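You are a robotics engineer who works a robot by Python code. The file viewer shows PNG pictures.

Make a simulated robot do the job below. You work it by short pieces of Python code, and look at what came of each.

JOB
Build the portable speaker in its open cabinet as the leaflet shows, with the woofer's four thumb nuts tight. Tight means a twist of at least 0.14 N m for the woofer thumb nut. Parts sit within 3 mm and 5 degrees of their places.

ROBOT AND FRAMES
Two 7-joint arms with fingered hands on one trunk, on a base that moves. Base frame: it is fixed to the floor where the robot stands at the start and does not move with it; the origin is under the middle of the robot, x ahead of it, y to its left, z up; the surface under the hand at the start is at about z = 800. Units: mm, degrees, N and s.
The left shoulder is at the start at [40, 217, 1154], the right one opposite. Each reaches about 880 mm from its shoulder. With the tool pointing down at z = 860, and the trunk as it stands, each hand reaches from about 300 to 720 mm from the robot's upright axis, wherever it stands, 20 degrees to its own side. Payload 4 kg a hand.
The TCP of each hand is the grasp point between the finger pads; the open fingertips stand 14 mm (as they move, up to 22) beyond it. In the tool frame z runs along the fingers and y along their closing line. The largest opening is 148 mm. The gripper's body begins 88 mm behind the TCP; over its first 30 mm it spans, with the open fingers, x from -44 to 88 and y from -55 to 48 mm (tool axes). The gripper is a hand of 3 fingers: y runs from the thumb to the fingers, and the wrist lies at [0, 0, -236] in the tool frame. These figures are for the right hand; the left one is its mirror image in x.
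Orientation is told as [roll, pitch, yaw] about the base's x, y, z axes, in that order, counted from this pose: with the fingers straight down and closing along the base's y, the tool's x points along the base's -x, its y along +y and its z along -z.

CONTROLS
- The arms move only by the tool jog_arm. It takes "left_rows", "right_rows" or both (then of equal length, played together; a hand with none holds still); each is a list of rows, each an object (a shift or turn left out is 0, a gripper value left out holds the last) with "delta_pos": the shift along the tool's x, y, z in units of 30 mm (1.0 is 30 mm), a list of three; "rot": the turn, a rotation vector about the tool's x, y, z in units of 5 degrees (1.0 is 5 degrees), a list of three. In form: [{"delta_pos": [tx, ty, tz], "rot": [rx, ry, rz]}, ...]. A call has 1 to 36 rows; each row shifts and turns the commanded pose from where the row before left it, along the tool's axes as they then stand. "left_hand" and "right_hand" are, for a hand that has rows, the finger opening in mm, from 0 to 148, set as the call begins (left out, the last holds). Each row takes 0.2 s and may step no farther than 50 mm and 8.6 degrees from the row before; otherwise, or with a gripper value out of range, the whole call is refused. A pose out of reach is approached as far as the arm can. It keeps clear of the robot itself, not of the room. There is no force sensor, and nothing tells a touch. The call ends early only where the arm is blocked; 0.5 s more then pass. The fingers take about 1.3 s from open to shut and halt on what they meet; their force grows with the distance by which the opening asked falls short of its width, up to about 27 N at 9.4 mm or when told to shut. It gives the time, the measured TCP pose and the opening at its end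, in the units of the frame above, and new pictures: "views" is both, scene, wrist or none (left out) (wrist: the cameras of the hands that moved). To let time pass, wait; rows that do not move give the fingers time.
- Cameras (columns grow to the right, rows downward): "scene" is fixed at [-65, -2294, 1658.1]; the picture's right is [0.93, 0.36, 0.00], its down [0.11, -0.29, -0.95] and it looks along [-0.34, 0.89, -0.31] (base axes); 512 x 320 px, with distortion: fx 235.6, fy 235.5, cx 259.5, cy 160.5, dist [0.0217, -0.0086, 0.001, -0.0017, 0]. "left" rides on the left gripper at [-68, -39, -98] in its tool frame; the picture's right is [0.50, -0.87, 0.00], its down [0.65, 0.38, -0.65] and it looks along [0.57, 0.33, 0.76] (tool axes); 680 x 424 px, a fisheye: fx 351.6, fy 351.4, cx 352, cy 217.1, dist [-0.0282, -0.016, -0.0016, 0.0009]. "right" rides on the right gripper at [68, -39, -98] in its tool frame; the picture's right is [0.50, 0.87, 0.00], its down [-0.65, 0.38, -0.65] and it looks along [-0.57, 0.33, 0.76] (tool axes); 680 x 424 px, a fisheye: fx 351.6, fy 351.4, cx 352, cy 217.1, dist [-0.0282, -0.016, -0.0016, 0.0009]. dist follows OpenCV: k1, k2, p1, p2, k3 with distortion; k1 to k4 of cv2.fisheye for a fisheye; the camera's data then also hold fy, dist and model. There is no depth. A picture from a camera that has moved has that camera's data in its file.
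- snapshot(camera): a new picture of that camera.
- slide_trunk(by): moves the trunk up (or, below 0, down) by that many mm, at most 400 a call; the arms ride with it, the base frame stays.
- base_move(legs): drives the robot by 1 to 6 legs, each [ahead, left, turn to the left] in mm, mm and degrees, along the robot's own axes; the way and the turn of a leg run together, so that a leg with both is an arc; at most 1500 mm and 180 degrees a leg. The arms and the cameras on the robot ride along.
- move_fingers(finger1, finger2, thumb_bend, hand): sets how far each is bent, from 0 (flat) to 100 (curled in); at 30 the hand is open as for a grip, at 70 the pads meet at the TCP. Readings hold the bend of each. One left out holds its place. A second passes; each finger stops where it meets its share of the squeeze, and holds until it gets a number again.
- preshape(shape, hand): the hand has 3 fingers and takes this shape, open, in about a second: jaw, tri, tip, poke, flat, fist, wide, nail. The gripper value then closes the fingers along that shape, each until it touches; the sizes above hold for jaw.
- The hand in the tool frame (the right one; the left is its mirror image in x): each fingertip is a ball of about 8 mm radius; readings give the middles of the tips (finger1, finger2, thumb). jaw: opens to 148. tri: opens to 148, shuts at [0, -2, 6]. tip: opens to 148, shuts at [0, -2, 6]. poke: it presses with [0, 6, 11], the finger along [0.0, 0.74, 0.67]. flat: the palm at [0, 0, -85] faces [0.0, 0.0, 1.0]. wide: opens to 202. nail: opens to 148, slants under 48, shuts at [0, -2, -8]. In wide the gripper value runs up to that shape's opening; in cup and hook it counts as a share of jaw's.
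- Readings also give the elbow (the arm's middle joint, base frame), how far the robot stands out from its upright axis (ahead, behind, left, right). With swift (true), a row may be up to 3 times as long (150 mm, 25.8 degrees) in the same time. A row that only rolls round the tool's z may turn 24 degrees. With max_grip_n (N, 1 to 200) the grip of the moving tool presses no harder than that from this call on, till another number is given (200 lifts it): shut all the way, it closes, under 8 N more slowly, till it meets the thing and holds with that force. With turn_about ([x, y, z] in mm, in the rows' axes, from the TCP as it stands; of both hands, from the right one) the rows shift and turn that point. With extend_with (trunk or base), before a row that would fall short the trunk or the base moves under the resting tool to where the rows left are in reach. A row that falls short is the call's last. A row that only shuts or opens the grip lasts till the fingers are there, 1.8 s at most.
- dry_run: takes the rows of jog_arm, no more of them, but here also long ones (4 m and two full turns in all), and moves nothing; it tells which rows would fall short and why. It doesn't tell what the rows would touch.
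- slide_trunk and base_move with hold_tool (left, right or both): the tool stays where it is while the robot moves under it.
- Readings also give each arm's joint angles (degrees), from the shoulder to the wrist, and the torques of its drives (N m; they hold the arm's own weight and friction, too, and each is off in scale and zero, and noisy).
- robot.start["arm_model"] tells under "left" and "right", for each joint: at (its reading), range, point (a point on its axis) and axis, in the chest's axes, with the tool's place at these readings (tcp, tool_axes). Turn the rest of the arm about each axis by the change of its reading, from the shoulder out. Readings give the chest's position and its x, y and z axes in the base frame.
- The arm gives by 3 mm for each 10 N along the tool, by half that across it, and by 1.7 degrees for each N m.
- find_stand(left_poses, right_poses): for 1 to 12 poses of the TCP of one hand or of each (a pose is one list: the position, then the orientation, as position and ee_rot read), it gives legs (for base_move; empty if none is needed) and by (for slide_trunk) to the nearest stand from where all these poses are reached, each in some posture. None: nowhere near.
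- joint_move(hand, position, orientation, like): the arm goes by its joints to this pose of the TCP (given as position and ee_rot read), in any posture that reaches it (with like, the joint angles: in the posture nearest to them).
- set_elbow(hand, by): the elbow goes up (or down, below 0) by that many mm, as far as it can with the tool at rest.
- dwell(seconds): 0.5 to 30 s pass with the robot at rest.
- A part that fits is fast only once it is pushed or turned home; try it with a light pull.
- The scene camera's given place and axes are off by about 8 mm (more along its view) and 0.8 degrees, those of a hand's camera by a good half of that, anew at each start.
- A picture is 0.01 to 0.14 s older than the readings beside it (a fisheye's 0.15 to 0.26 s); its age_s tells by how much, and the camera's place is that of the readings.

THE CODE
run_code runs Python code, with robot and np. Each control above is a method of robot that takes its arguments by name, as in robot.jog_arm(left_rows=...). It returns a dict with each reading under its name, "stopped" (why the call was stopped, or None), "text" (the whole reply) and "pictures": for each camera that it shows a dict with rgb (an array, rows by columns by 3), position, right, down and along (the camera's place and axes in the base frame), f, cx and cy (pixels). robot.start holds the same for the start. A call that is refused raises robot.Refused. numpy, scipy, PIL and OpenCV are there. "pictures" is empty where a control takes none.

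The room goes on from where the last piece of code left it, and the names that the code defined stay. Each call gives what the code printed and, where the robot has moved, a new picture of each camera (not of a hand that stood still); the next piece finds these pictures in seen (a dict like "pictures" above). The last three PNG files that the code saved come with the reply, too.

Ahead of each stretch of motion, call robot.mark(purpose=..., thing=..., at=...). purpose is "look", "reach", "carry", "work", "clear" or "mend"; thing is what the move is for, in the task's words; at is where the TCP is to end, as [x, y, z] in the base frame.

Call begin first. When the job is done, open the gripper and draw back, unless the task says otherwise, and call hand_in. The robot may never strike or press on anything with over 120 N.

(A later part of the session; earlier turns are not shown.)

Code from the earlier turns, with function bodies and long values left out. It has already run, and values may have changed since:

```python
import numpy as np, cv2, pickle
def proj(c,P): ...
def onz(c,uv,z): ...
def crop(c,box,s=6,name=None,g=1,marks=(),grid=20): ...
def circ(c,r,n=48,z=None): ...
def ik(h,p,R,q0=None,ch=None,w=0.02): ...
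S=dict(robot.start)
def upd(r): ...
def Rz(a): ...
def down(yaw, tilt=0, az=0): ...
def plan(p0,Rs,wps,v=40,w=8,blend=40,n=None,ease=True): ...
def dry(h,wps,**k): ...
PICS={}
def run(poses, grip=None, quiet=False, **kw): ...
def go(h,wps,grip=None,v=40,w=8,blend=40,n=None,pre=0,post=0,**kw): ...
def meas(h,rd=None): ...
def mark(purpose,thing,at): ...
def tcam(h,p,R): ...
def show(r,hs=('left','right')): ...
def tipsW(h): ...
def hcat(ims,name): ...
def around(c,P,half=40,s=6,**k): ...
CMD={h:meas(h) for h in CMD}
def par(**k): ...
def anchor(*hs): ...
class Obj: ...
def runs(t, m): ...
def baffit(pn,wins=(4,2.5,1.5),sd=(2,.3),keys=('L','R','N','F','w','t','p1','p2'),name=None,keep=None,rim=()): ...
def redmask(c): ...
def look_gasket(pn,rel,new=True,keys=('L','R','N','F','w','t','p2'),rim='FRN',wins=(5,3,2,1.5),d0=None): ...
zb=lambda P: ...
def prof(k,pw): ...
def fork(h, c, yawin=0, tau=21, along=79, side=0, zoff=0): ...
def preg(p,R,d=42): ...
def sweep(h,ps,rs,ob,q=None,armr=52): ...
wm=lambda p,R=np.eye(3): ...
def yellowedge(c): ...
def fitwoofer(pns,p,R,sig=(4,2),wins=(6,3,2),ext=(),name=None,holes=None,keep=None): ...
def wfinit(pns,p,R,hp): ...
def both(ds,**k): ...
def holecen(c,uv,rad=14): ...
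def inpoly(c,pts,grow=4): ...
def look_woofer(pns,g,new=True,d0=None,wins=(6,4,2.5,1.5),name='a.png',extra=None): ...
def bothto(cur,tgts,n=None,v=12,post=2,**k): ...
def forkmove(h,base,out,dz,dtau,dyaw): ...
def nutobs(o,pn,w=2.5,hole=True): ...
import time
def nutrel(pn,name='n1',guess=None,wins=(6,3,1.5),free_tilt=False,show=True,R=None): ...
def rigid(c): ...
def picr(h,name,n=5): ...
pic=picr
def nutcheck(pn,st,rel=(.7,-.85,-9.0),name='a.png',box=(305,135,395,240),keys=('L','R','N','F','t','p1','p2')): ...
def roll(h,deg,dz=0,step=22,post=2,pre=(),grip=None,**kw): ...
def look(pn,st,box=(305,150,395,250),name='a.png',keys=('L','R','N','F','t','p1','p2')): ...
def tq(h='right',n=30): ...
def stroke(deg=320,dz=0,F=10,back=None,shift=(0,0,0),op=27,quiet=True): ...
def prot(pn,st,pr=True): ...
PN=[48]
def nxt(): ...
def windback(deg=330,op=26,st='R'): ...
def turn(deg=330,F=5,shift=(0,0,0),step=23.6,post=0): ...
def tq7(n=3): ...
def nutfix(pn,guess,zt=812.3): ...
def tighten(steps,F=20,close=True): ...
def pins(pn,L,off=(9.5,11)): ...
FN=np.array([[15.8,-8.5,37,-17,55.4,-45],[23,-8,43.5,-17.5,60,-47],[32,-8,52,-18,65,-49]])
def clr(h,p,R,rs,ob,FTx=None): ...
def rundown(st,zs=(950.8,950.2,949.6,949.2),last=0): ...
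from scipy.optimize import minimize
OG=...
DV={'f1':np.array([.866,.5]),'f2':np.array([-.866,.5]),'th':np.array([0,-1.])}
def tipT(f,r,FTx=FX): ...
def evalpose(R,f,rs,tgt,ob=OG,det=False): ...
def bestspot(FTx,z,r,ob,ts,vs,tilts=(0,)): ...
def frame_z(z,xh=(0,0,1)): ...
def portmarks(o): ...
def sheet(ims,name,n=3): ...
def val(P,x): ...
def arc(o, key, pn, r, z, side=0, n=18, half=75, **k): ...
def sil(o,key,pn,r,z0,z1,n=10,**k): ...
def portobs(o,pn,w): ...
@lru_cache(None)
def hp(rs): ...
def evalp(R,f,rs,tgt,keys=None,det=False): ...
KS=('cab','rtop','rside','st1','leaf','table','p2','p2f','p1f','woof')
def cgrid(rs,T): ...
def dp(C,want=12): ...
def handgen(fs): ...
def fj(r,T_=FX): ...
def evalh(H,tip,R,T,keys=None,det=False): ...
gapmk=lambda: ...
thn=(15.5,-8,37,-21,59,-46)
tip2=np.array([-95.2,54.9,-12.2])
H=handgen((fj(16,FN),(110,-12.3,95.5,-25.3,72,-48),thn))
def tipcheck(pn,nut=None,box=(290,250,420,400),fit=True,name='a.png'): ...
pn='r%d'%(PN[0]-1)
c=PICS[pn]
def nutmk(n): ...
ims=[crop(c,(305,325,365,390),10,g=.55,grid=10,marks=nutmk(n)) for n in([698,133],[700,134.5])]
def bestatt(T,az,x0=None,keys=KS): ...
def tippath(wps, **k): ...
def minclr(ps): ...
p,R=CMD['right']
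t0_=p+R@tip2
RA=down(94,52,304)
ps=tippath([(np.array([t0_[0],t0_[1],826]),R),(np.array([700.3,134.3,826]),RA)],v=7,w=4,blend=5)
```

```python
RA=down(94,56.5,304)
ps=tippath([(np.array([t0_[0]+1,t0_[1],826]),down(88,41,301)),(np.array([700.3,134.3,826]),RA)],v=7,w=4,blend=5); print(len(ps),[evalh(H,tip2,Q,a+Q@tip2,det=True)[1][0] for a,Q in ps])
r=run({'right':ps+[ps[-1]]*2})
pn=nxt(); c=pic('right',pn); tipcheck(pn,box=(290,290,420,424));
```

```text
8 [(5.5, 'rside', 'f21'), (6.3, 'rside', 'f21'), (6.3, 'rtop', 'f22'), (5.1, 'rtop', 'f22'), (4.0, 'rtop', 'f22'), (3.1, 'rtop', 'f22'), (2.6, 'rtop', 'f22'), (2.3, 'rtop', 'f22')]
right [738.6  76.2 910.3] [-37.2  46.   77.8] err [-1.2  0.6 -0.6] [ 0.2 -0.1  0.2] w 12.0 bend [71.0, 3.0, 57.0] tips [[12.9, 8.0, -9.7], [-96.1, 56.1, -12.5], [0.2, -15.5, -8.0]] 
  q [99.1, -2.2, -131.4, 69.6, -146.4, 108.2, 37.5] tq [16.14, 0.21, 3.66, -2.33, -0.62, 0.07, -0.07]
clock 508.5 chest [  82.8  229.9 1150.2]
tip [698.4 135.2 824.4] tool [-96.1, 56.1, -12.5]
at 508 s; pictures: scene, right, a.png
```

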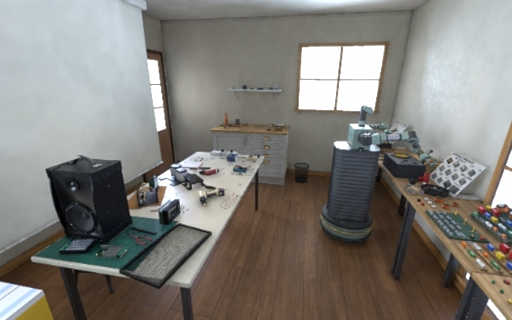

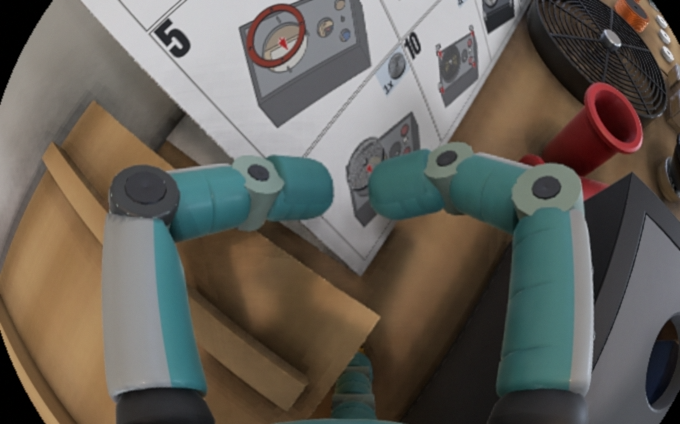

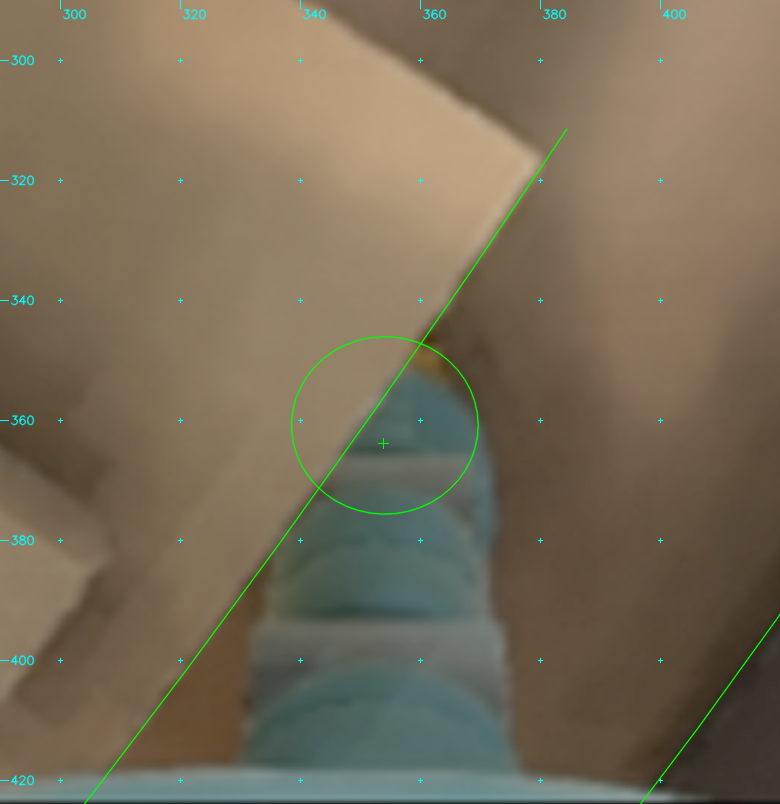

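```python
p,R=CMD['right']; t0_=p+R@tip2; print(t0_)
A0=t0_+[1.2,-.8,-7.6]; u=np.array([np.cos(np.radians(124)),np.sin(np.radians(124)),0])
seq=[(t0_+[1.2,-.8,-4],down(94,55.5,304)),(A0,down(94,54.5,304)),(A0,down(94,54.5,304)),(A0+9*u,down(94,51,304)),(A0+20*u,down(94,47,304)),(A0+30*u,down(93,43,303)),(A0+31*u+[0,0,11],down(93,43,303))]
ps=[(a-Q@tip2,Q) for a,Q in seq]; print([evalh(H,tip2,Q,a+Q@tip2,det=True)[1][0] for a,Q in ps])
r=run({'right':ps+[ps[-1]]*2})
pn=nxt(); c=pic('right',pn); tipcheck(pn,box=(290,280,420,414));
```

```text
[700.3 134.3 826. ]
[(1.8, 'rtop', 'f22'), (1.2, 'rtop', 'f22'), (1.2, 'rtop', 'f22'), (3.8, 'rtop', 'f22'), (3.5, 'rtop', 'th0'), (-1.7, 'rtop', 'th0'), (4.2, 'rtop', 'th0')]
right [731.   86.3 895.4] [-24.7  36.2  85.1] err [-1.4  1.5 -0. ] [0.  0.2 0.2] w 12.0 bend [71.0, 4.0, 57.0] tips [[12.9, 8.0, -9.7], [-95.4, 54.8, -11.8], [0.2, -15.5, -8.0]] 
  q [98.2, 2.5, -123.2, 68.7, -139.2, 103.7, 33.3] tq [17.64, -0.38, 5.11, -1.92, -0.47, 0.07, -0.01]
clock 510.4 chest [  82.8  229.9 1150.2]
tip [682.9 159.9 829.5] tool [-95.4, 54.8, -11.8]
at 510 s; pictures: scene, right, a.png
```

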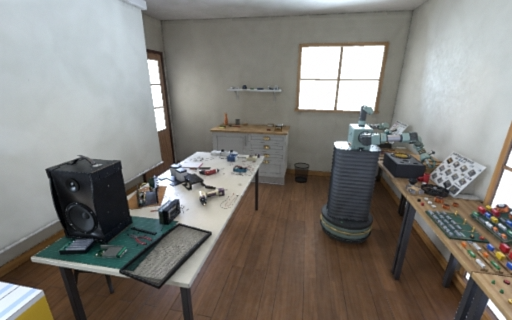

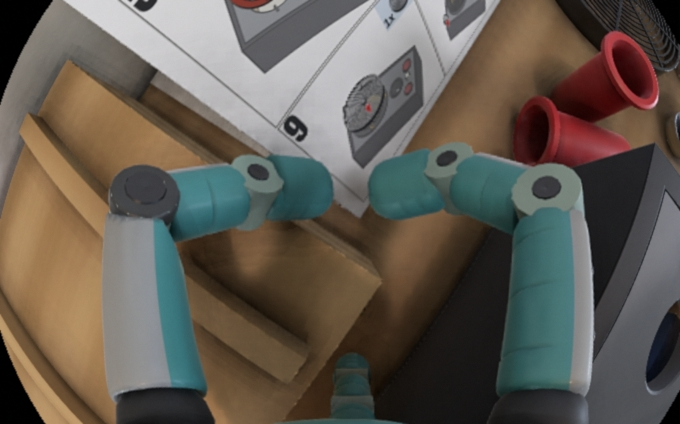

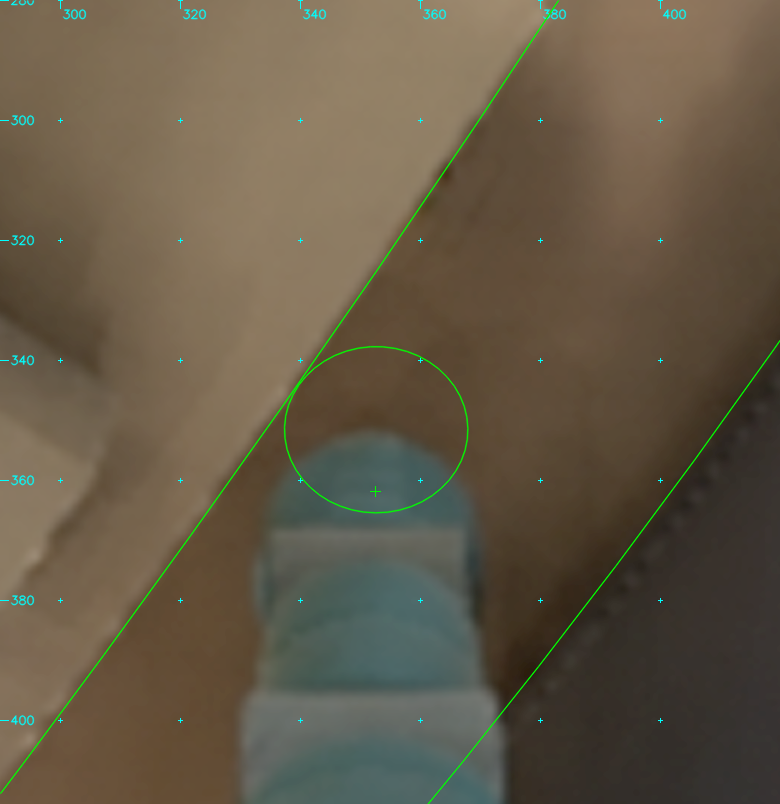

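```python
c=PICS['r%d'%(PN[0]-1)]
crop(c,(330,285,390,345),12,g=.5,grid=10,marks=nutmk([700,134.3]),name='a.png')
F2={110:(110,-12.3,95.5,-25.3,72,-48),99:(99,-3.5,88,-20,70.5,-46),82:fj(82),65:fj(65)}
WD=F2[110]; res=[]; t0=time.time()
def evalh2(H,tip,R,T,keys=None,det=False):
    P,Rr,Lb=H; p=T-R@tip; X=p+P@R.T; own=Lb=='f20'; out=[]
    for k in keys or OG:
        d=OG[k](X)-Rr
        if k=='table': d=np.where(own,99,d)
        j=d.argmin(); out.append((round(float(d[j]),1),k,str(Lb[j])))
    out.sort(); return (p,out[:3]) if det else out[0][0]
KS2=('cab','rtop','rside','st1','st2','leaf','table','woof')
for T in([709,149,813.5],[716,139,813.5]):
  res=[]
  for rp in(110,99,82):
    for nm,f1,th in(('WW',WD,WD),('nW',fj(16,FN),WD),('Wn',WD,thn),('nn',fj(16,FN),thn)):
        Hh=handgen((f1,F2[rp],th)); tip=np.r_[DV['f2']*F2[rp][0],F2[rp][1]]
        for az in range(0,360,40):
            x0=np.array([az+150,45,az],float)
            s=minimize(lambda y:-evalh2(Hh,tip,down(*y),np.array(T),KS2),x0,method='Nelder-Mead',options=dict(maxfev=70,initial_simplex=x0+np.vstack([np.zeros(3),np.eye(3)*12])))
            res.append((-s.fun,rp,nm,s.x.round(0).tolist(),evalh2(Hh,tip,down(*s.x),np.array(T),KS2,det=True)[1][:2]))
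  res.sort(key=lambda a:-a[0]); print(T,time.time()-t0)
  for a in res[:10]: print('  ',a)
```

```text
[709, 149, 813.5] 4.206441402435303
   (np.float64(6.3), 82, 'WW', [473.0, 38.0, 326.0], [(6.3, 'cab', 'palm'), (6.3, 'rtop', 'th0')])
   (np.float64(3.8), 99, 'WW', [141.0, 48.0, -17.0], [(3.8, 'cab', 'palm'), (3.8, 'rtop', 'f22')])
   (np.float64(3.7), 82, 'WW', [189.0, 46.0, 48.0], [(3.7, 'cab', 'palm'), (3.7, 'rtop', 'f10')])
   (np.float64(3.5), 82, 'WW', [452.0, 43.0, 302.0], [(3.5, 'cab', 'palm'), (3.5, 'rtop', 'f22')])
   (np.float64(3.2), 82, 'WW', [192.0, 50.0, 54.0], [(3.2, 'cab', 'palm'), (3.4, 'rtop', 'f10')])
   (np.float64(2.7), 99, 'WW', [471.0, 47.0, 326.0], [(2.7, 'cab', 'palm'), (2.7, 'rtop', 'f22')])
   (np.float64(2.7), 99, 'nW', [469.0, 44.0, 328.0], [(2.7, 'cab', 'palm'), (2.7, 'rtop', 'f22')])
   (np.float64(2.4), 99, 'WW', [197.0, 46.0, 40.0], [(2.4, 'cab', 'palm'), (2.5, 'rtop', 'f22')])
   (np.float64(2.4), 82, 'nW', [471.0, 36.0, 335.0], [(2.4, 'cab', 'palm'), (2.4, 'st1', 'th0')])
   (np.float64(0.9), 82, 'nn', [439.0, 31.0, 304.0], [(0.9, 'rtop', 'f22'), (2.0, 'cab', 'palm')])
[716, 139, 813.5] 8.457672595977783
   (np.float64(5.6), 82, 'WW', [492.0, 42.0, 339.0], [(5.6, 'rtop', 'th0'), (5.8, 'cab', 'palm')])
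   (np.float64(4.8), 82, 'WW', [483.0, 45.0, 326.0], [(4.8, 'rtop', 'f22'), (4.9, 'cab', 'palm')])
   (np.float64(3.7), 82, 'nW', [465.0, 37.0, 332.0], [(3.7, 'cab', 'palm'), (3.7, 'rtop', 'f22')])
   (np.float64(2.1), 82, 'nW', [458.0, 48.0, 307.0], [(2.1, 'rtop', 'f22'), (2.2, 'cab', 'palm')])
   (np.float64(1.4), 82, 'WW', [190.0, 45.0, 40.0], [(1.4, 'cab', 'palm'), (1.7, 'rside', 'f21')])
   (np.float64(0.3), 99, 'WW', [472.0, 50.0, 327.0], [(0.3, 'cab', 'palm'), (0.3, 'rtop', 'f22')])
   (np.float64(0.3), 99, 'nW', [472.0, 50.0, 327.0], [(0.3, 'cab', 'palm'), (0.3, 'rtop', 'f22')])
   (np.float64(0.3), 82, 'nn', [444.0, 39.0, 308.0], [(0.3, 'rtop', 'f22'), (0.4, 'cab', 'palm')])
   (np.float64(-0.0), 99, 'WW', [197.0, 50.0, 40.0], [(-0.0, 'cab', 'palm'), (-0.0, 'rtop', 'f22')])
   (np.float64(-0.5), 99, 'nn', [456.0, 50.0, 314.0], [(-0.5, 'cab', 'palm'), (-0.4, 'rtop', 'f22')])
at 510 s; pictures: a.png
```

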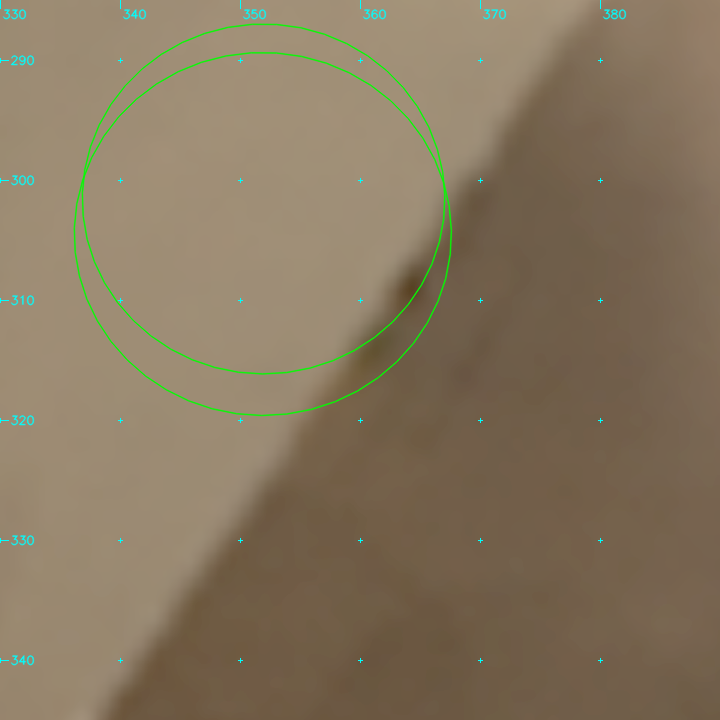

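```python
FM=np.array([[43.5,6,52,-12,66,-43],[65,6,67,-13,69,-45],[82,3,79,-15,69,-45],[99,-3.5,88,-20,70.5,-46],[110,-12.3,95.5,-25.3,72,-48],[114,-16.5,98,-28,73,-49]])
for T in([712,148,813.5],[715,143,813.5],[700,135,813.5],[690,120,813.5],[690,100,813.5],[690,80,813.5]):
  out=[]
  for rp in(72,82,90):
    f2=fj(rp,FM); Hh=handgen((WD,f2,WD)); tip=np.r_[DV['f2']*f2[0],f2[1]]; b=None
    for x0 in([113,38,326],[130,42,339],[100,44,310]):
        x0=np.array(x0,float); s=minimize(lambda y:-evalh2(Hh,tip,down(*y),np.array(T),KS2),x0,method='Nelder-Mead',options=dict(maxfev=160,initial_simplex=x0+np.vstack([np.zeros(3),np.eye(3)*6])))
        if b is None or s.fun<b.fun: b=s
    print(T,rp,b.x.round(0),evalh2(Hh,tip,down(*b.x),np.array(T),KS2,det=True)[1])
```

```text
[712, 148, 813.5] 72 [120.  33. 351.] [(2.4, 'cab', 'palm'), (2.4, 'rtop', 'th0'), (2.6, 'leaf', 'f10')]
[712, 148, 813.5] 82 [125.  39. 340.] [(6.1, 'cab', 'palm'), (6.1, 'rtop', 'f22'), (10.5, 'leaf', 'f10')]
[712, 148, 813.5] 90 [131.  44. 341.] [(4.5, 'cab', 'palm'), (4.5, 'rtop', 'f22'), (9.1, 'leaf', 'f10')]
[715, 143, 813.5] 72 [122.  35. 348.] [(3.2, 'leaf', 'f10'), (3.2, 'rtop', 'th0'), (3.3, 'cab', 'palm')]
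[715, 143, 813.5] 82 [131.  41. 341.] [(5.5, 'cab', 'palm'), (5.6, 'rtop', 'f22'), (6.7, 'leaf', 'f10')]
[715, 143, 813.5] 90 [129.  45. 341.] [(3.6, 'rtop', 'f22'), (3.7, 'cab', 'palm'), (12.2, 'leaf', 'f10')]
[700, 135, 813.5] 72 [124.  32. 350.] [(-2.5, 'cab', 'palm'), (-2.4, 'rtop', 'th0'), (-0.5, 'st1', 'th1')]
[700, 135, 813.5] 82 [126.  34. 349.] [(3.4, 'cab', 'palm'), (3.5, 'rtop', 'th0'), (3.7, 'leaf', 'f10')]
[700, 135, 813.5] 90 [125.  36. 342.] [(7.1, 'cab', 'palm'), (7.1, 'rtop', 'th0'), (8.0, 'st1', 'th1')]
[690, 120, 813.5] 72 [129.  32. 351.] [(-4.9, 'rtop', 'th0'), (-4.8, 'cab', 'palm'), (-4.4, 'st1', 'th1')]
[690, 120, 813.5] 82 [130.  35. 345.] [(-0.7, 'cab', 'palm'), (-0.3, 'rtop', 'th0'), (1.7, 'st1', 'th1')]
[690, 120, 813.5] 90 [131.  35. 347.] [(3.2, 'cab', 'palm'), (3.2, 'rtop', 'th0'), (3.4, 'st1', 'th1')]
[690, 100, 813.5] 72 [105.  30. 313.] [(-2.2, 'leaf', 'th1'), (-2.2, 'rtop', 'th1'), (-1.2, 'rside', 'th0')]
[690, 100, 813.5] 82 [106.  35. 315.] [(-0.8, 'cab', 'palm'), (-0.8, 'leaf', 'th1'), (-0.8, 'rtop', 'th0')]
[690, 100, 813.5] 90 [116.  37. 327.] [(2.5, 'cab', 'palm'), (2.5, 'rtop', 'th0'), (8.3, 'rside', 'f20')]
[690, 80, 813.5] 72 [109.  37. 308.] [(-2.1, 'cab', 'palm'), (-2.1, 'leaf', 'th1'), (-2.1, 'rtop', 'th1')]
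[690, 80, 813.5] 82 [111.  41. 311.] [(-1.0, 'leaf', 'th1'), (-0.9, 'rtop', 'th0'), (-0.6, 'cab', 'palm')]
[690, 80, 813.5] 90 [119.  39. 326.] [(1.5, 'cab', 'palm'), (1.5, 'rtop', 'th0'), (4.0, 'leaf', 'th1')]
at 510 s; pictures: none, as the robot has not moved
```

```python
RB=down(100,32,312)
ps=tippath([(np.array([680,158,860]),down(93,40,304)),(np.array([676,158,905]),RB)],v=18,w=5,blend=10); print(len(ps),minclr(ps))
Hw=handgen((WD,WD,WD)); print(evalh2(Hw,tip2,RB,np.array([676,158,905.]),det=True))
mark('mend','woofer thumb nut',[745,125,880])
r=run({'right':ps},quiet=True)
r=upd(robot.preshape(shape='wide',hand='right')); show(r,('right',))
r=upd(robot.move_fingers(finger2=25,hand='right')); show(r,('right',))
pn=nxt(); c=pic('right',pn); crop(c,(290,230,420,364),6,g=.6,marks=nutmk([700,134.3]),name='a.png');
```

```text
7 (7.4, 'rtop', 'th0')
(array([739.75648361,  81.37703003, 952.85312185]), [(15.9, 'leaf', 'th0'), (18.6, 'cab', 'f20'), (22.2, 'rtop', 'f20')])
right [740.6  80.8 953.6] [-18.5  26.8  95.3] err [ 0.9 -0.6  0.7] [-0.1 -0.2 -0.2] w 171.9 bend [7.0, 4.0, 30.0] tips [[94.0, 54.0, -10.0], [-94.8, 55.0, -11.7], [0.6, -104.4, -8.1]] 
  q [104.0, 10.6, -115.7, 72.2, -131.1, 99.0, 21.8] tq [17.1, 0.19, 5.23, -1.17, -0.52, -0.16, 0.01]
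clock 513.2 chest [  82.9  229.6 1150.2]
right [740.6  80.9 953.5] [-18.5  26.8  95.3] err [ 0.8 -0.4  0.6] [-0.1 -0.2 -0.2] w 174.8 bend [4.0, 25.0, 0.0] tips [[95.3, 55.3, -11.2], [-75.2, 44.3, 2.6], [0.5, -108.8, -13.0]] 
  q [104.0, 10.6, -115.7, 72.2, -131.1, 99.0, 21.8] tq [16.9, 0.2, 5.13, -1.73, -0.49, -0.16, -0.05]
clock 514.2 chest [  82.9  229.6 1150.2]
at 514 s; pictures: scene, right, a.png
```

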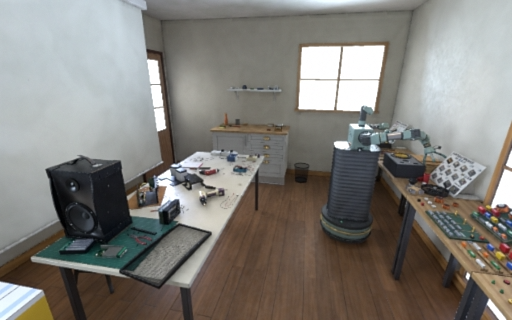

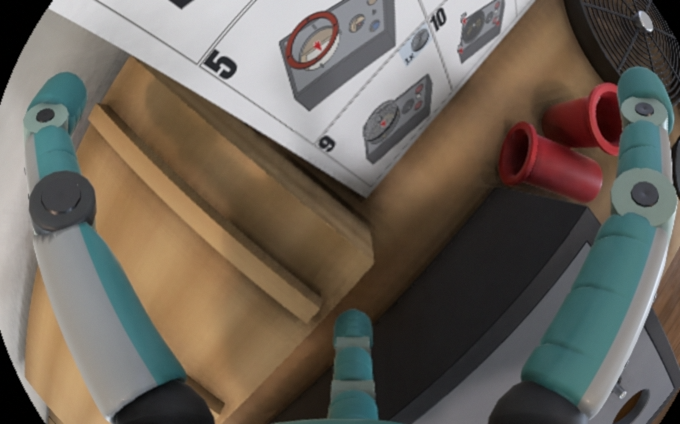

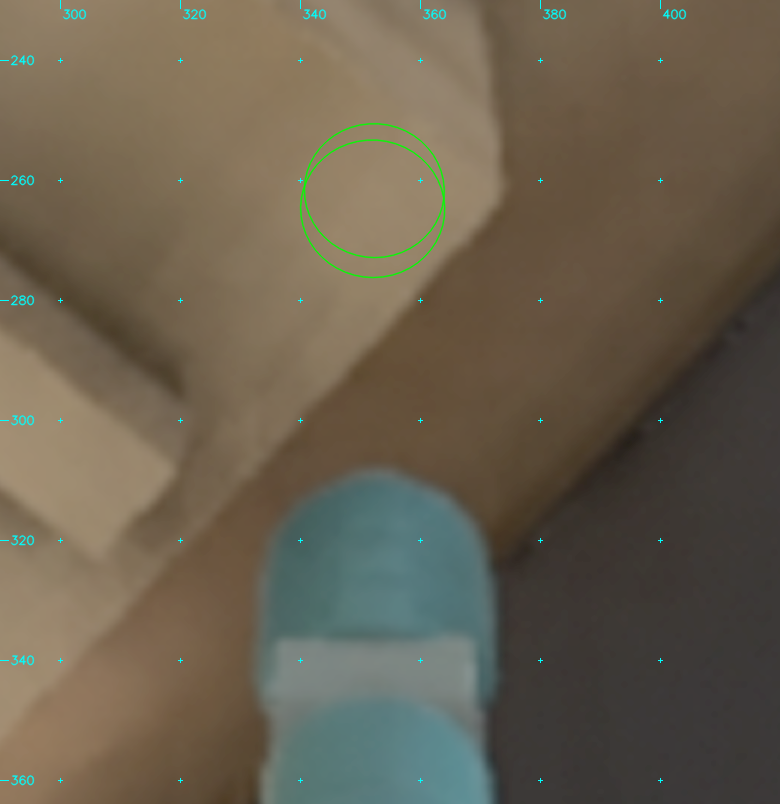

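```python
anchor('left'); pl,Rl=CMD['left']
for a in(15,25,35):
    R_=Rz(a)@Rl; camp=np.array([672,430,1075.]); p_=camp-R_@[-67,-39,-97]; tc=tcam('left',p_,R_)
    print(a,p_.round(0),proj(tc,[700,134,810]).round(0),proj(tc,[695,-100,810]).round(0),ik('left',p_,R_))
```

```text
15 [635. 343. 995.] [305.  80.] [399.  58.] (array([ 56.7,  48.8, -49.4, 102.8, -95. ,  59.5, -48.8]), 0.0)
25 [650. 337. 995.] [322. 122.] [417. 110.] (array([  50.4,   44.4,  -40.3,  108. , -115.3,   62.5,  -32. ]), 0.0)
35 [667. 335. 995.] [334. 166.] [429. 165.] (array([  45.2,   37.7,  -32. ,  112. , -135.9,   71.3,  -21.7]), 0.0)
at 514 s; pictures: none, as the robot has not moved
```

```python
R_=Rz(20)@Rl; camp=np.array([674,445,1095.]); p_=camp-R_@[-67,-39,-97]
print(clr('left',p_,R_,(25,25,25),OG)[:3])
mark('look','woofer thumb nut',p_)
r=go('left',[(p_,R_)],v=40,post=2)
cl=pic('left','l67'); 
def gapmk(n): return nutmk(n)+[np.linspace([706,103,901],[706,300,901],20),np.linspace([706,103,901],[706,103,803],20),np.linspace([649.4,10,803],[649.7,300,803],20),np.linspace([649.4,10,934.8],[649.7,300,934.8],20),np.linspace([706,115.5,803],[760,115.5,803],20)]
around(cl,[695,134,815],60,8,g=.55,marks=gapmk([700,134.3]),name='a.png');
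```

```text
[(38.5, 'woof', 'f20'), (58.0, 'cab', 'f20'), (101.0, 'rtop', 'f10')]
left [ 643.8  353.9 1012.8] [-63.1  -1.4  25.3] err [-0.6 -0.7 -2.4] [ 0.2 -0.2 -0.1] w 34.0 bend [61.0, 60.0, 61.0] tips [[-21.0, 11.9, 6.5], [22.2, 12.4, 5.8], [0.0, -25.4, 6.0]] 
  q [61.7, 52.6, -54.5, 106.5, -96.1, 53.7, -38.8] tq [15.13, 5.65, 7.76, 2.23, 0.04, -0.65, 0.27]
clock 516.7 chest [  84.9  228.3 1148.8]
at 517 s; pictures: scene, left, a.png
```

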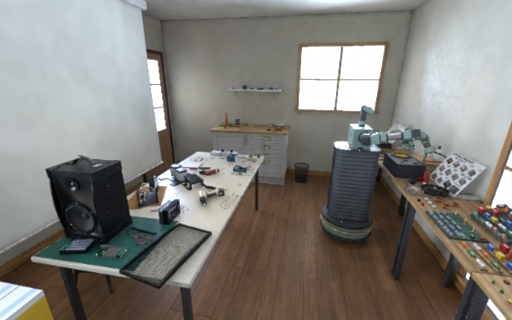

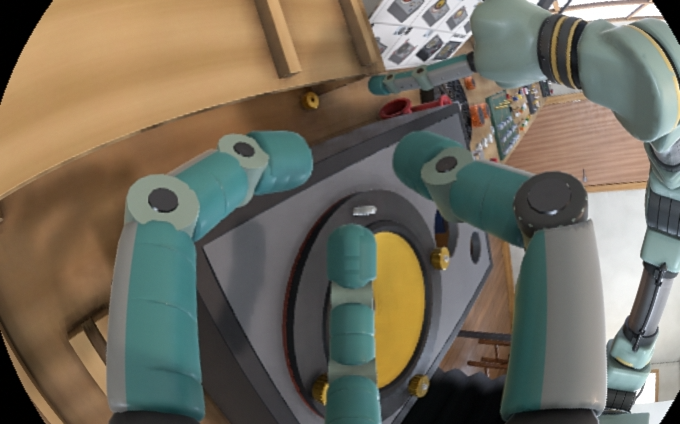

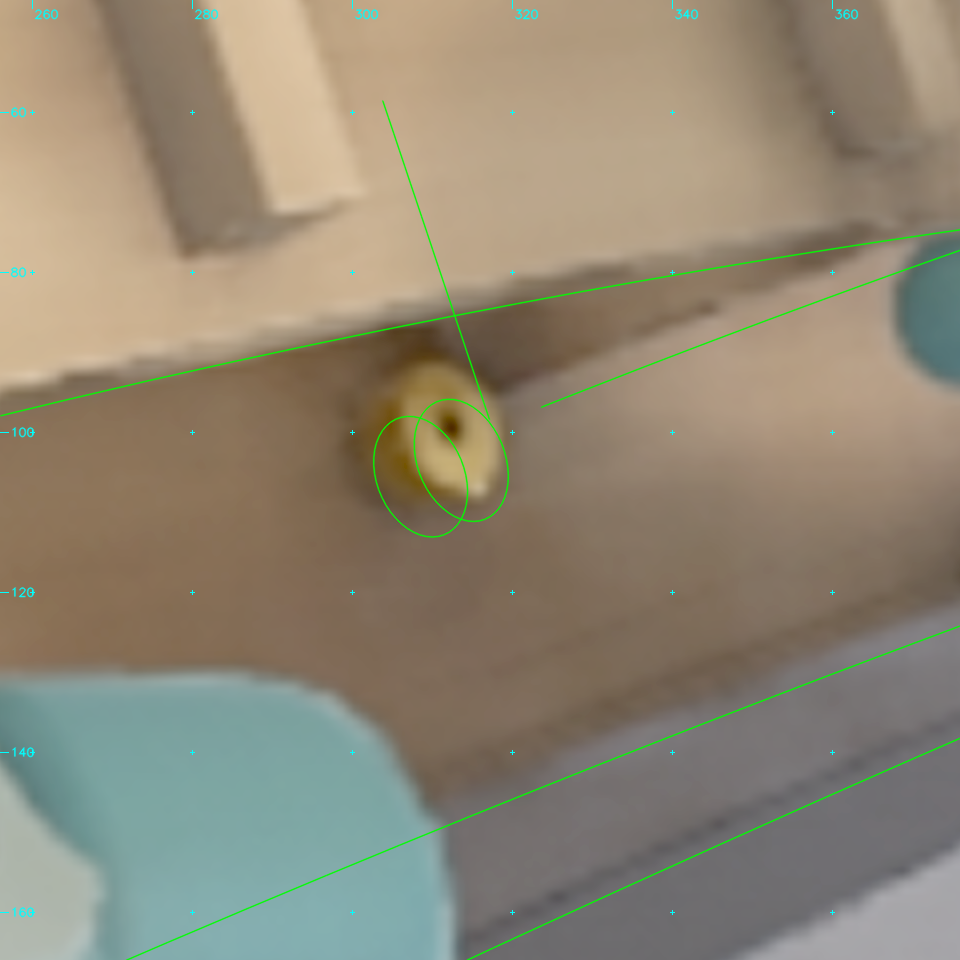

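```python
baffit('l67',wins=(6,4,2.5,1.5),sd=(2.5,.3),keys=('L','R','N','F','p1','p2'))
cl=PICS['l67']; DL=cl['d'].copy()
def lnut(pn,guess):
    o=Obj('n4',[guess[0],guess[1],812],np.eye(3),sig=(6,.01)); par(n4_z=(812,.2))
    for w_ in(4,2.5,1.5): nutobs(o,pn,w_); o.fit()
    return o.pose()[0]
print(onz(cl,(312.3,99.4),812)); N4=lnut('l67',onz(cl,(312.3,99.4),812)); print(N4)
tp=tipsW('right')[1]
crop(cl,(280,0,560,140),5,g=.6,marks=gapmk(N4)+[tp],name='a.png');
```

```text
l67 [-0.38 -0.32  0.72  0.07  0.47 -0.29]; 
rms 0.23 bad: []
[701.99771049 134.03165283 812.        ]
[702.06196911 133.52608729 811.98415779]
at 517 s; pictures: a.png
```

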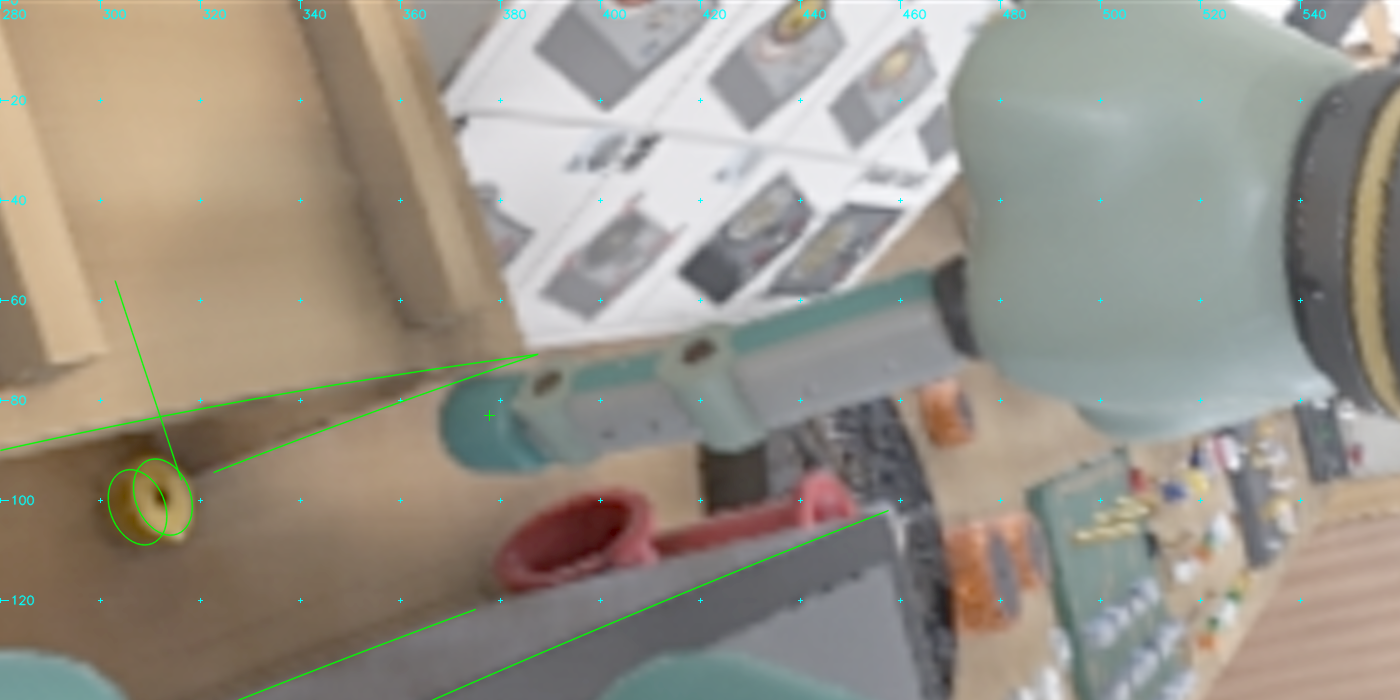

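```python
print(S['right_fingertips'])
def setprobe(f2=None):
    global tip2,H
    tp=np.array(S['right_fingertips'][1]); r_=np.hypot(*tp[:2]); m=fj(r_,FM); f2=(r_,tp[2])+m[2:]
    tip2=tp; H=handgen((WD,f2,WD)); return f2
print(setprobe())
def optpath(Ts,x,want=9,keys=None,lam=.06):
    out=[]; x=np.array(x,float)
    for T in Ts:
        T=np.array(T,float); xp=x.copy()
        s=minimize(lambda y:-min(want,evalh2(H,tip2,down(*y),T,keys or KS2))+lam*np.abs(y-xp).sum(),x,method='Nelder-Mead',options=dict(maxfev=260,initial_simplex=x+np.vstack([np.zeros(3),np.eye(3)*5]))); x=s.x
        print(T,x.round(0),evalh2(H,tip2,down(*x),T,det=True)[1]); out.append((T,down(*x),x.copy()))
    return out
start=[720,142.5,813.5]
back=optpath([start,[720,142.5,825],[708,147,832],[697,150,850],[692,152,875]],[129,44,341])
fwd=optpath([[712,137.5,813.5],[704,132.5,813.5],[696,127.5,813.5],[696,127.5,826]],back[0][2])
p,R=CMD['right']; print(p+R@tip2)
```

```text
[[95.3, 55.3, -11.2], [-75.2, 44.3, 2.6], [0.5, -108.8, -13.0]]
(np.float64(87.27846240625462), np.float64(2.6), 81.79448009742892, -16.552488943016066, 69.46574668290482, -45.310497788603215)
[720.  142.5 813.5] [129.  46. 341.] [(3.1, 'cab', 'palm'), (3.1, 'rtop', 'f22'), (13.4, 'leaf', 'f10')]
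[720.  142.5 825. ] [129.  49. 341.] [(3.6, 'cab', 'palm'), (3.6, 'rtop', 'f22'), (14.7, 'st1', 'f22')]
[708. 147. 832.] [129.  44. 341.] [(9.0, 'cab', 'palm'), (9.0, 'rtop', 'f22'), (19.7, 'st1', 'f22')]
[697. 150. 850.] [129.  44. 341.] [(9.0, 'cab', 'f22'), (14.2, 'rtop', 'f21'), (26.5, 'st1', 'f21')]
[692. 152. 875.] [129.  44. 341.] [(9.3, 'cab', 'f22'), (10.1, 'rtop', 'f20'), (22.9, 'st1', 'f20')]
[712.  137.5 813.5] [130.  42. 341.] [(5.5, 'cab', 'palm'), (5.5, 'rtop', 'f22'), (9.2, 'leaf', 'f10')]
[704.  132.5 813.5] [127.  37. 343.] [(7.7, 'cab', 'palm'), (7.7, 'leaf', 'f10'), (7.7, 'rtop', 'th0')]
[696.  127.5 813.5] [128.  35. 346.] [(5.2, 'cab', 'palm'), (5.2, 'rtop', 'th0'), (5.2, 'st1', 'th1')]
[696.  127.5 826. ] [128.  35. 346.] [(8.4, 'rside', 'f20'), (11.8, 'cab', 'palm'), (13.1, 'leaf', 'f10')]
[692.86414262 136.86574661 904.41346156]
at 517 s; pictures: none, as the robot has not moved
```

```python
w=[(np.array([692,152,875.]),down(124,41,335)),(np.array([697,150,850.]),down(129,44,341)),(np.array([708,147,832.]),down(129,44,341)),(np.array([719.5,142.5,823.]),down(129,48.5,341))]
ps=tippath(w,v=11,w=6,blend=6); print(len(ps),[evalh2(H,tip2,Q,a+Q@tip2,det=True)[1][0] for a,Q in ps])
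r=run({'right':ps+[ps[-1]]*2})
LN=[68]
def lview(nut,name='a.png',box=(280,30,500,150),s=6):
    k='l%d'%LN[0]; LN[0]+=1; c=pic('left',k); c['d']=DL.copy(); baffit(k,wins=(4,2.5,1.5),sd=(2.5,.3),keys=('L','R','N','F','p1','p2'))
    tp=tipsW('right')[1]; print('tip',tp.round(1))
    crop(c,box,s,g=.6,marks=gapmk(nut)+[tp,np.array([tp[0],tp[1],803])],name=name); return k
lview(N4)
```

```text
12 [(4.7, 'rtop', 'f20'), (4.8, 'rtop', 'f20'), (5.1, 'rtop', 'f20'), (6.4, 'rtop', 'f20'), (8.8, 'rtop', 'f20'), (10.8, 'rtop', 'f20'), (11.0, 'cab', 'f22'), (10.7, 'cab', 'f22'), (10.9, 'rtop', 'f21'), (7.1, 'rtop', 'f22'), (5.0, 'cab', 'palm'), (2.4, 'cab', 'palm')]
right [770.9 123.2 889.4] [-31.   39.4 117.6] err [-0.6  1.  -0.7] [ 0.1 -0.  -0. ] w 174.8 bend [4.0, 25.0, 0.0] tips [[95.3, 55.3, -11.2], [-75.2, 44.3, 2.6], [0.5, -108.8, -13.0]] 
  q [96.7, 11.6, -120.5, 84.7, -156.6, 83.0, 28.7] tq [15.9, -0.58, 5.16, -0.98, -0.75, -0.2, 0.06]
clock 519.5 chest [  83.9  227.9 1148.2]

l68 [ 0.23 -1.04  1.06  0.07  0.04 -0.05]; 
rms 0.37 bad: []
tip [718.9 143.6 822.3]
at 520 s; pictures: scene, right, a.png
```

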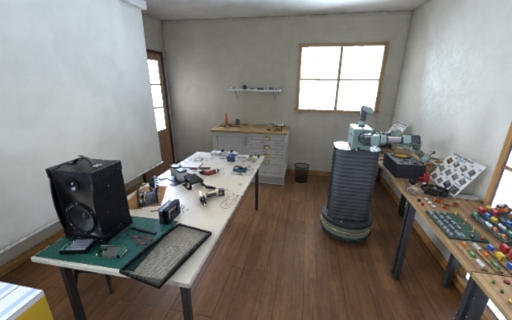

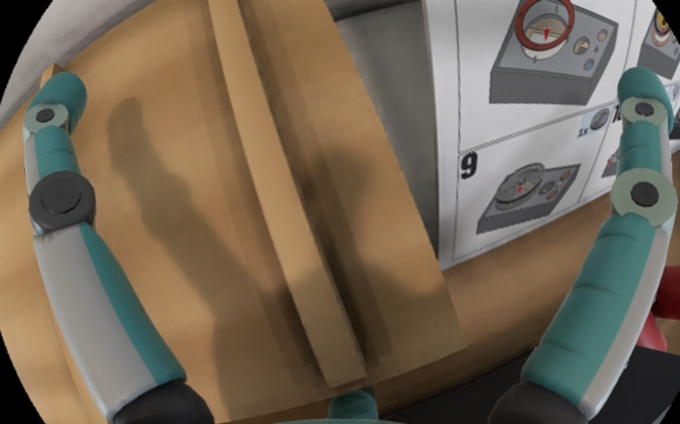

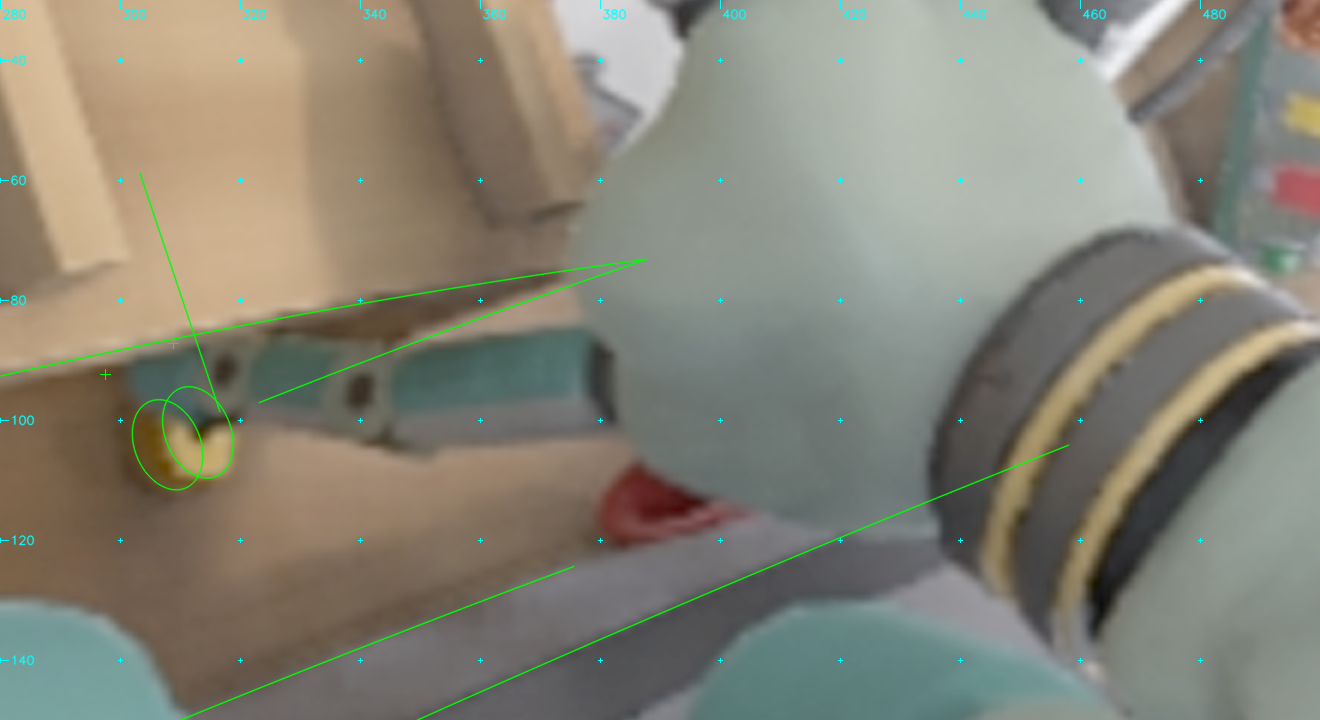

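```python
import inspect
print(CMD['right'][0].round(1),meas('right')[0].round(1),tipsW('right')[1].round(1), tip2)
k=lview(np.array([702,133.8,812]),name='a.png'); print(k, lnut(k,(702,133.8)))
pn=nxt(); c=pic('right',pn); print(pn)
from PIL import Image
Image.fromarray(c['rgb']).save('b.png')
Image.fromarray(PICS[k]['rgb']).save('c.png')
```

```text
[771.6 122.2 890.1] [770.9 123.2 889.4] [718.9 143.6 822.3] [-75.2  44.3   2.6]

l69 [ 0.22 -1.04  1.04  0.07  0.04 -0.05]; 
rms 0.37 bad: []
tip [718.9 143.6 822.3]
l69 [702.6314464  132.85841209 812.00330085]
r117
at 520 s; pictures: a.png, b.png, c.png
```

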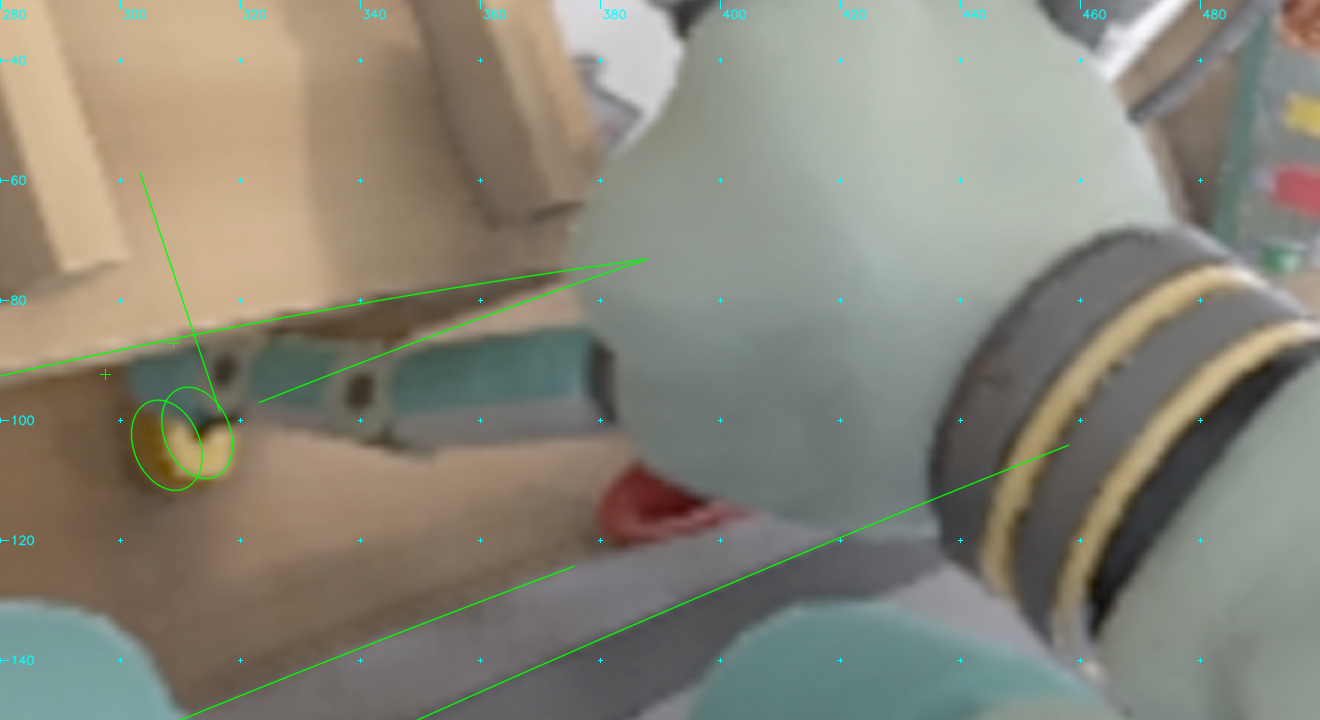

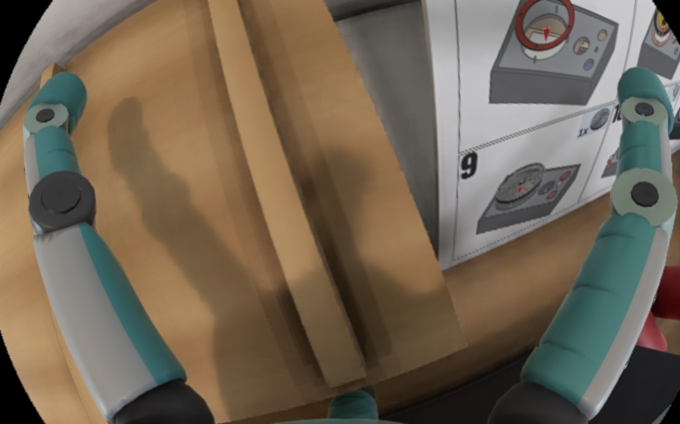

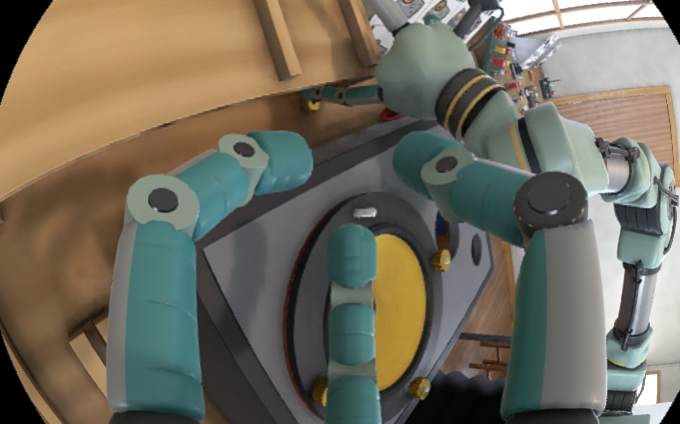

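```python
W_=[((720,142.5,813.5),(129,46,341)),((712,137.5,813.5),(130,42,341)),((704,132.5,813.5),(127,37,343)),((696,127.5,813.5),(128,35,346)),((698,129,826),(128,37,346))]
for T,a in W_: print(T,evalh2(H,tip2,down(*a),np.array(T,float),det=True))
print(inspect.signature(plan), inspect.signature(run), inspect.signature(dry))
ps=tippath([(np.array(T,float),down(*a)) for T,a in W_[:1]],v=5,w=2,blend=0)
print(len(ps))
ps2=tippath([(np.array(T,float),down(*a)) for T,a in W_[:4]],v=5,w=2.5,blend=0); print(len(ps2))
```

```text
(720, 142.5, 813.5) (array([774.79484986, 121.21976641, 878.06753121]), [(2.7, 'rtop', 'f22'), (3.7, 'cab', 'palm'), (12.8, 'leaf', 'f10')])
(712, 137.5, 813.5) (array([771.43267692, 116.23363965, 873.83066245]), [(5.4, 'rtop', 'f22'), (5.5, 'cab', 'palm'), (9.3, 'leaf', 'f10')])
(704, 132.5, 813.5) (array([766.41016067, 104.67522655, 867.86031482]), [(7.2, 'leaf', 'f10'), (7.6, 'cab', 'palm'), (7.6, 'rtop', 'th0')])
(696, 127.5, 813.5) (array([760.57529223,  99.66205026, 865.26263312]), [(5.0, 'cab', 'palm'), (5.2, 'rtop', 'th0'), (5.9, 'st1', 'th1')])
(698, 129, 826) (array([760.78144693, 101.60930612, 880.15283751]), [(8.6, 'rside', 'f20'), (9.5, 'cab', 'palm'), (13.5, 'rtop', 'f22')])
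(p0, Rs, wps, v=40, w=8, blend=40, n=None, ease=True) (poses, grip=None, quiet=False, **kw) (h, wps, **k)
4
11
at 520 s; pictures: none, as the robot has not moved
```

```python
mark('mend','thumb nut (push it out of the gap)',[760.6,99.7,865.3])
off=CMD['right'][0]-meas('right')[0]
ps=tippath([(np.array(T,float),down(*a)) for T,a in W_[:4]],v=4.5,w=2.2,blend=0)
r=run({'right':ps+[ps[-1]]})
print(tipsW('right')[1].round(1),S['right_fingertips'][1])
k=lview(np.array([681,119,812]),name='a.png'); print(k)
```

```text
right [759.9  99.9 865.1] [-23.4  26.5 122.2] err [-0.7  0.2 -0.2] [ 0.4  0.1 -0.1] w 174.8 bend [4.0, 25.0, 0.0] tips [[95.3, 55.3, -11.2], [-75.2, 44.3, 2.6], [0.5, -108.8, -13.0]] 
  q [94.0, 18.5, -113.7, 82.0, -141.9, 75.0, 18.3] tq [16.61, 0.4, 6.43, -0.92, -0.44, -0.33, -0.02]
clock 522.3 chest [  83.9  227.5 1148.2]
[695.3 128.2 813.7] [-75.2, 44.3, 2.6]

l70 [ 0.4  -0.79  1.01  0.1   0.08 -0.03]; 
rms 0.28 bad: []
tip [695.3 128.2 813.7]
l70
at 522 s; pictures: scene, right, a.png
```

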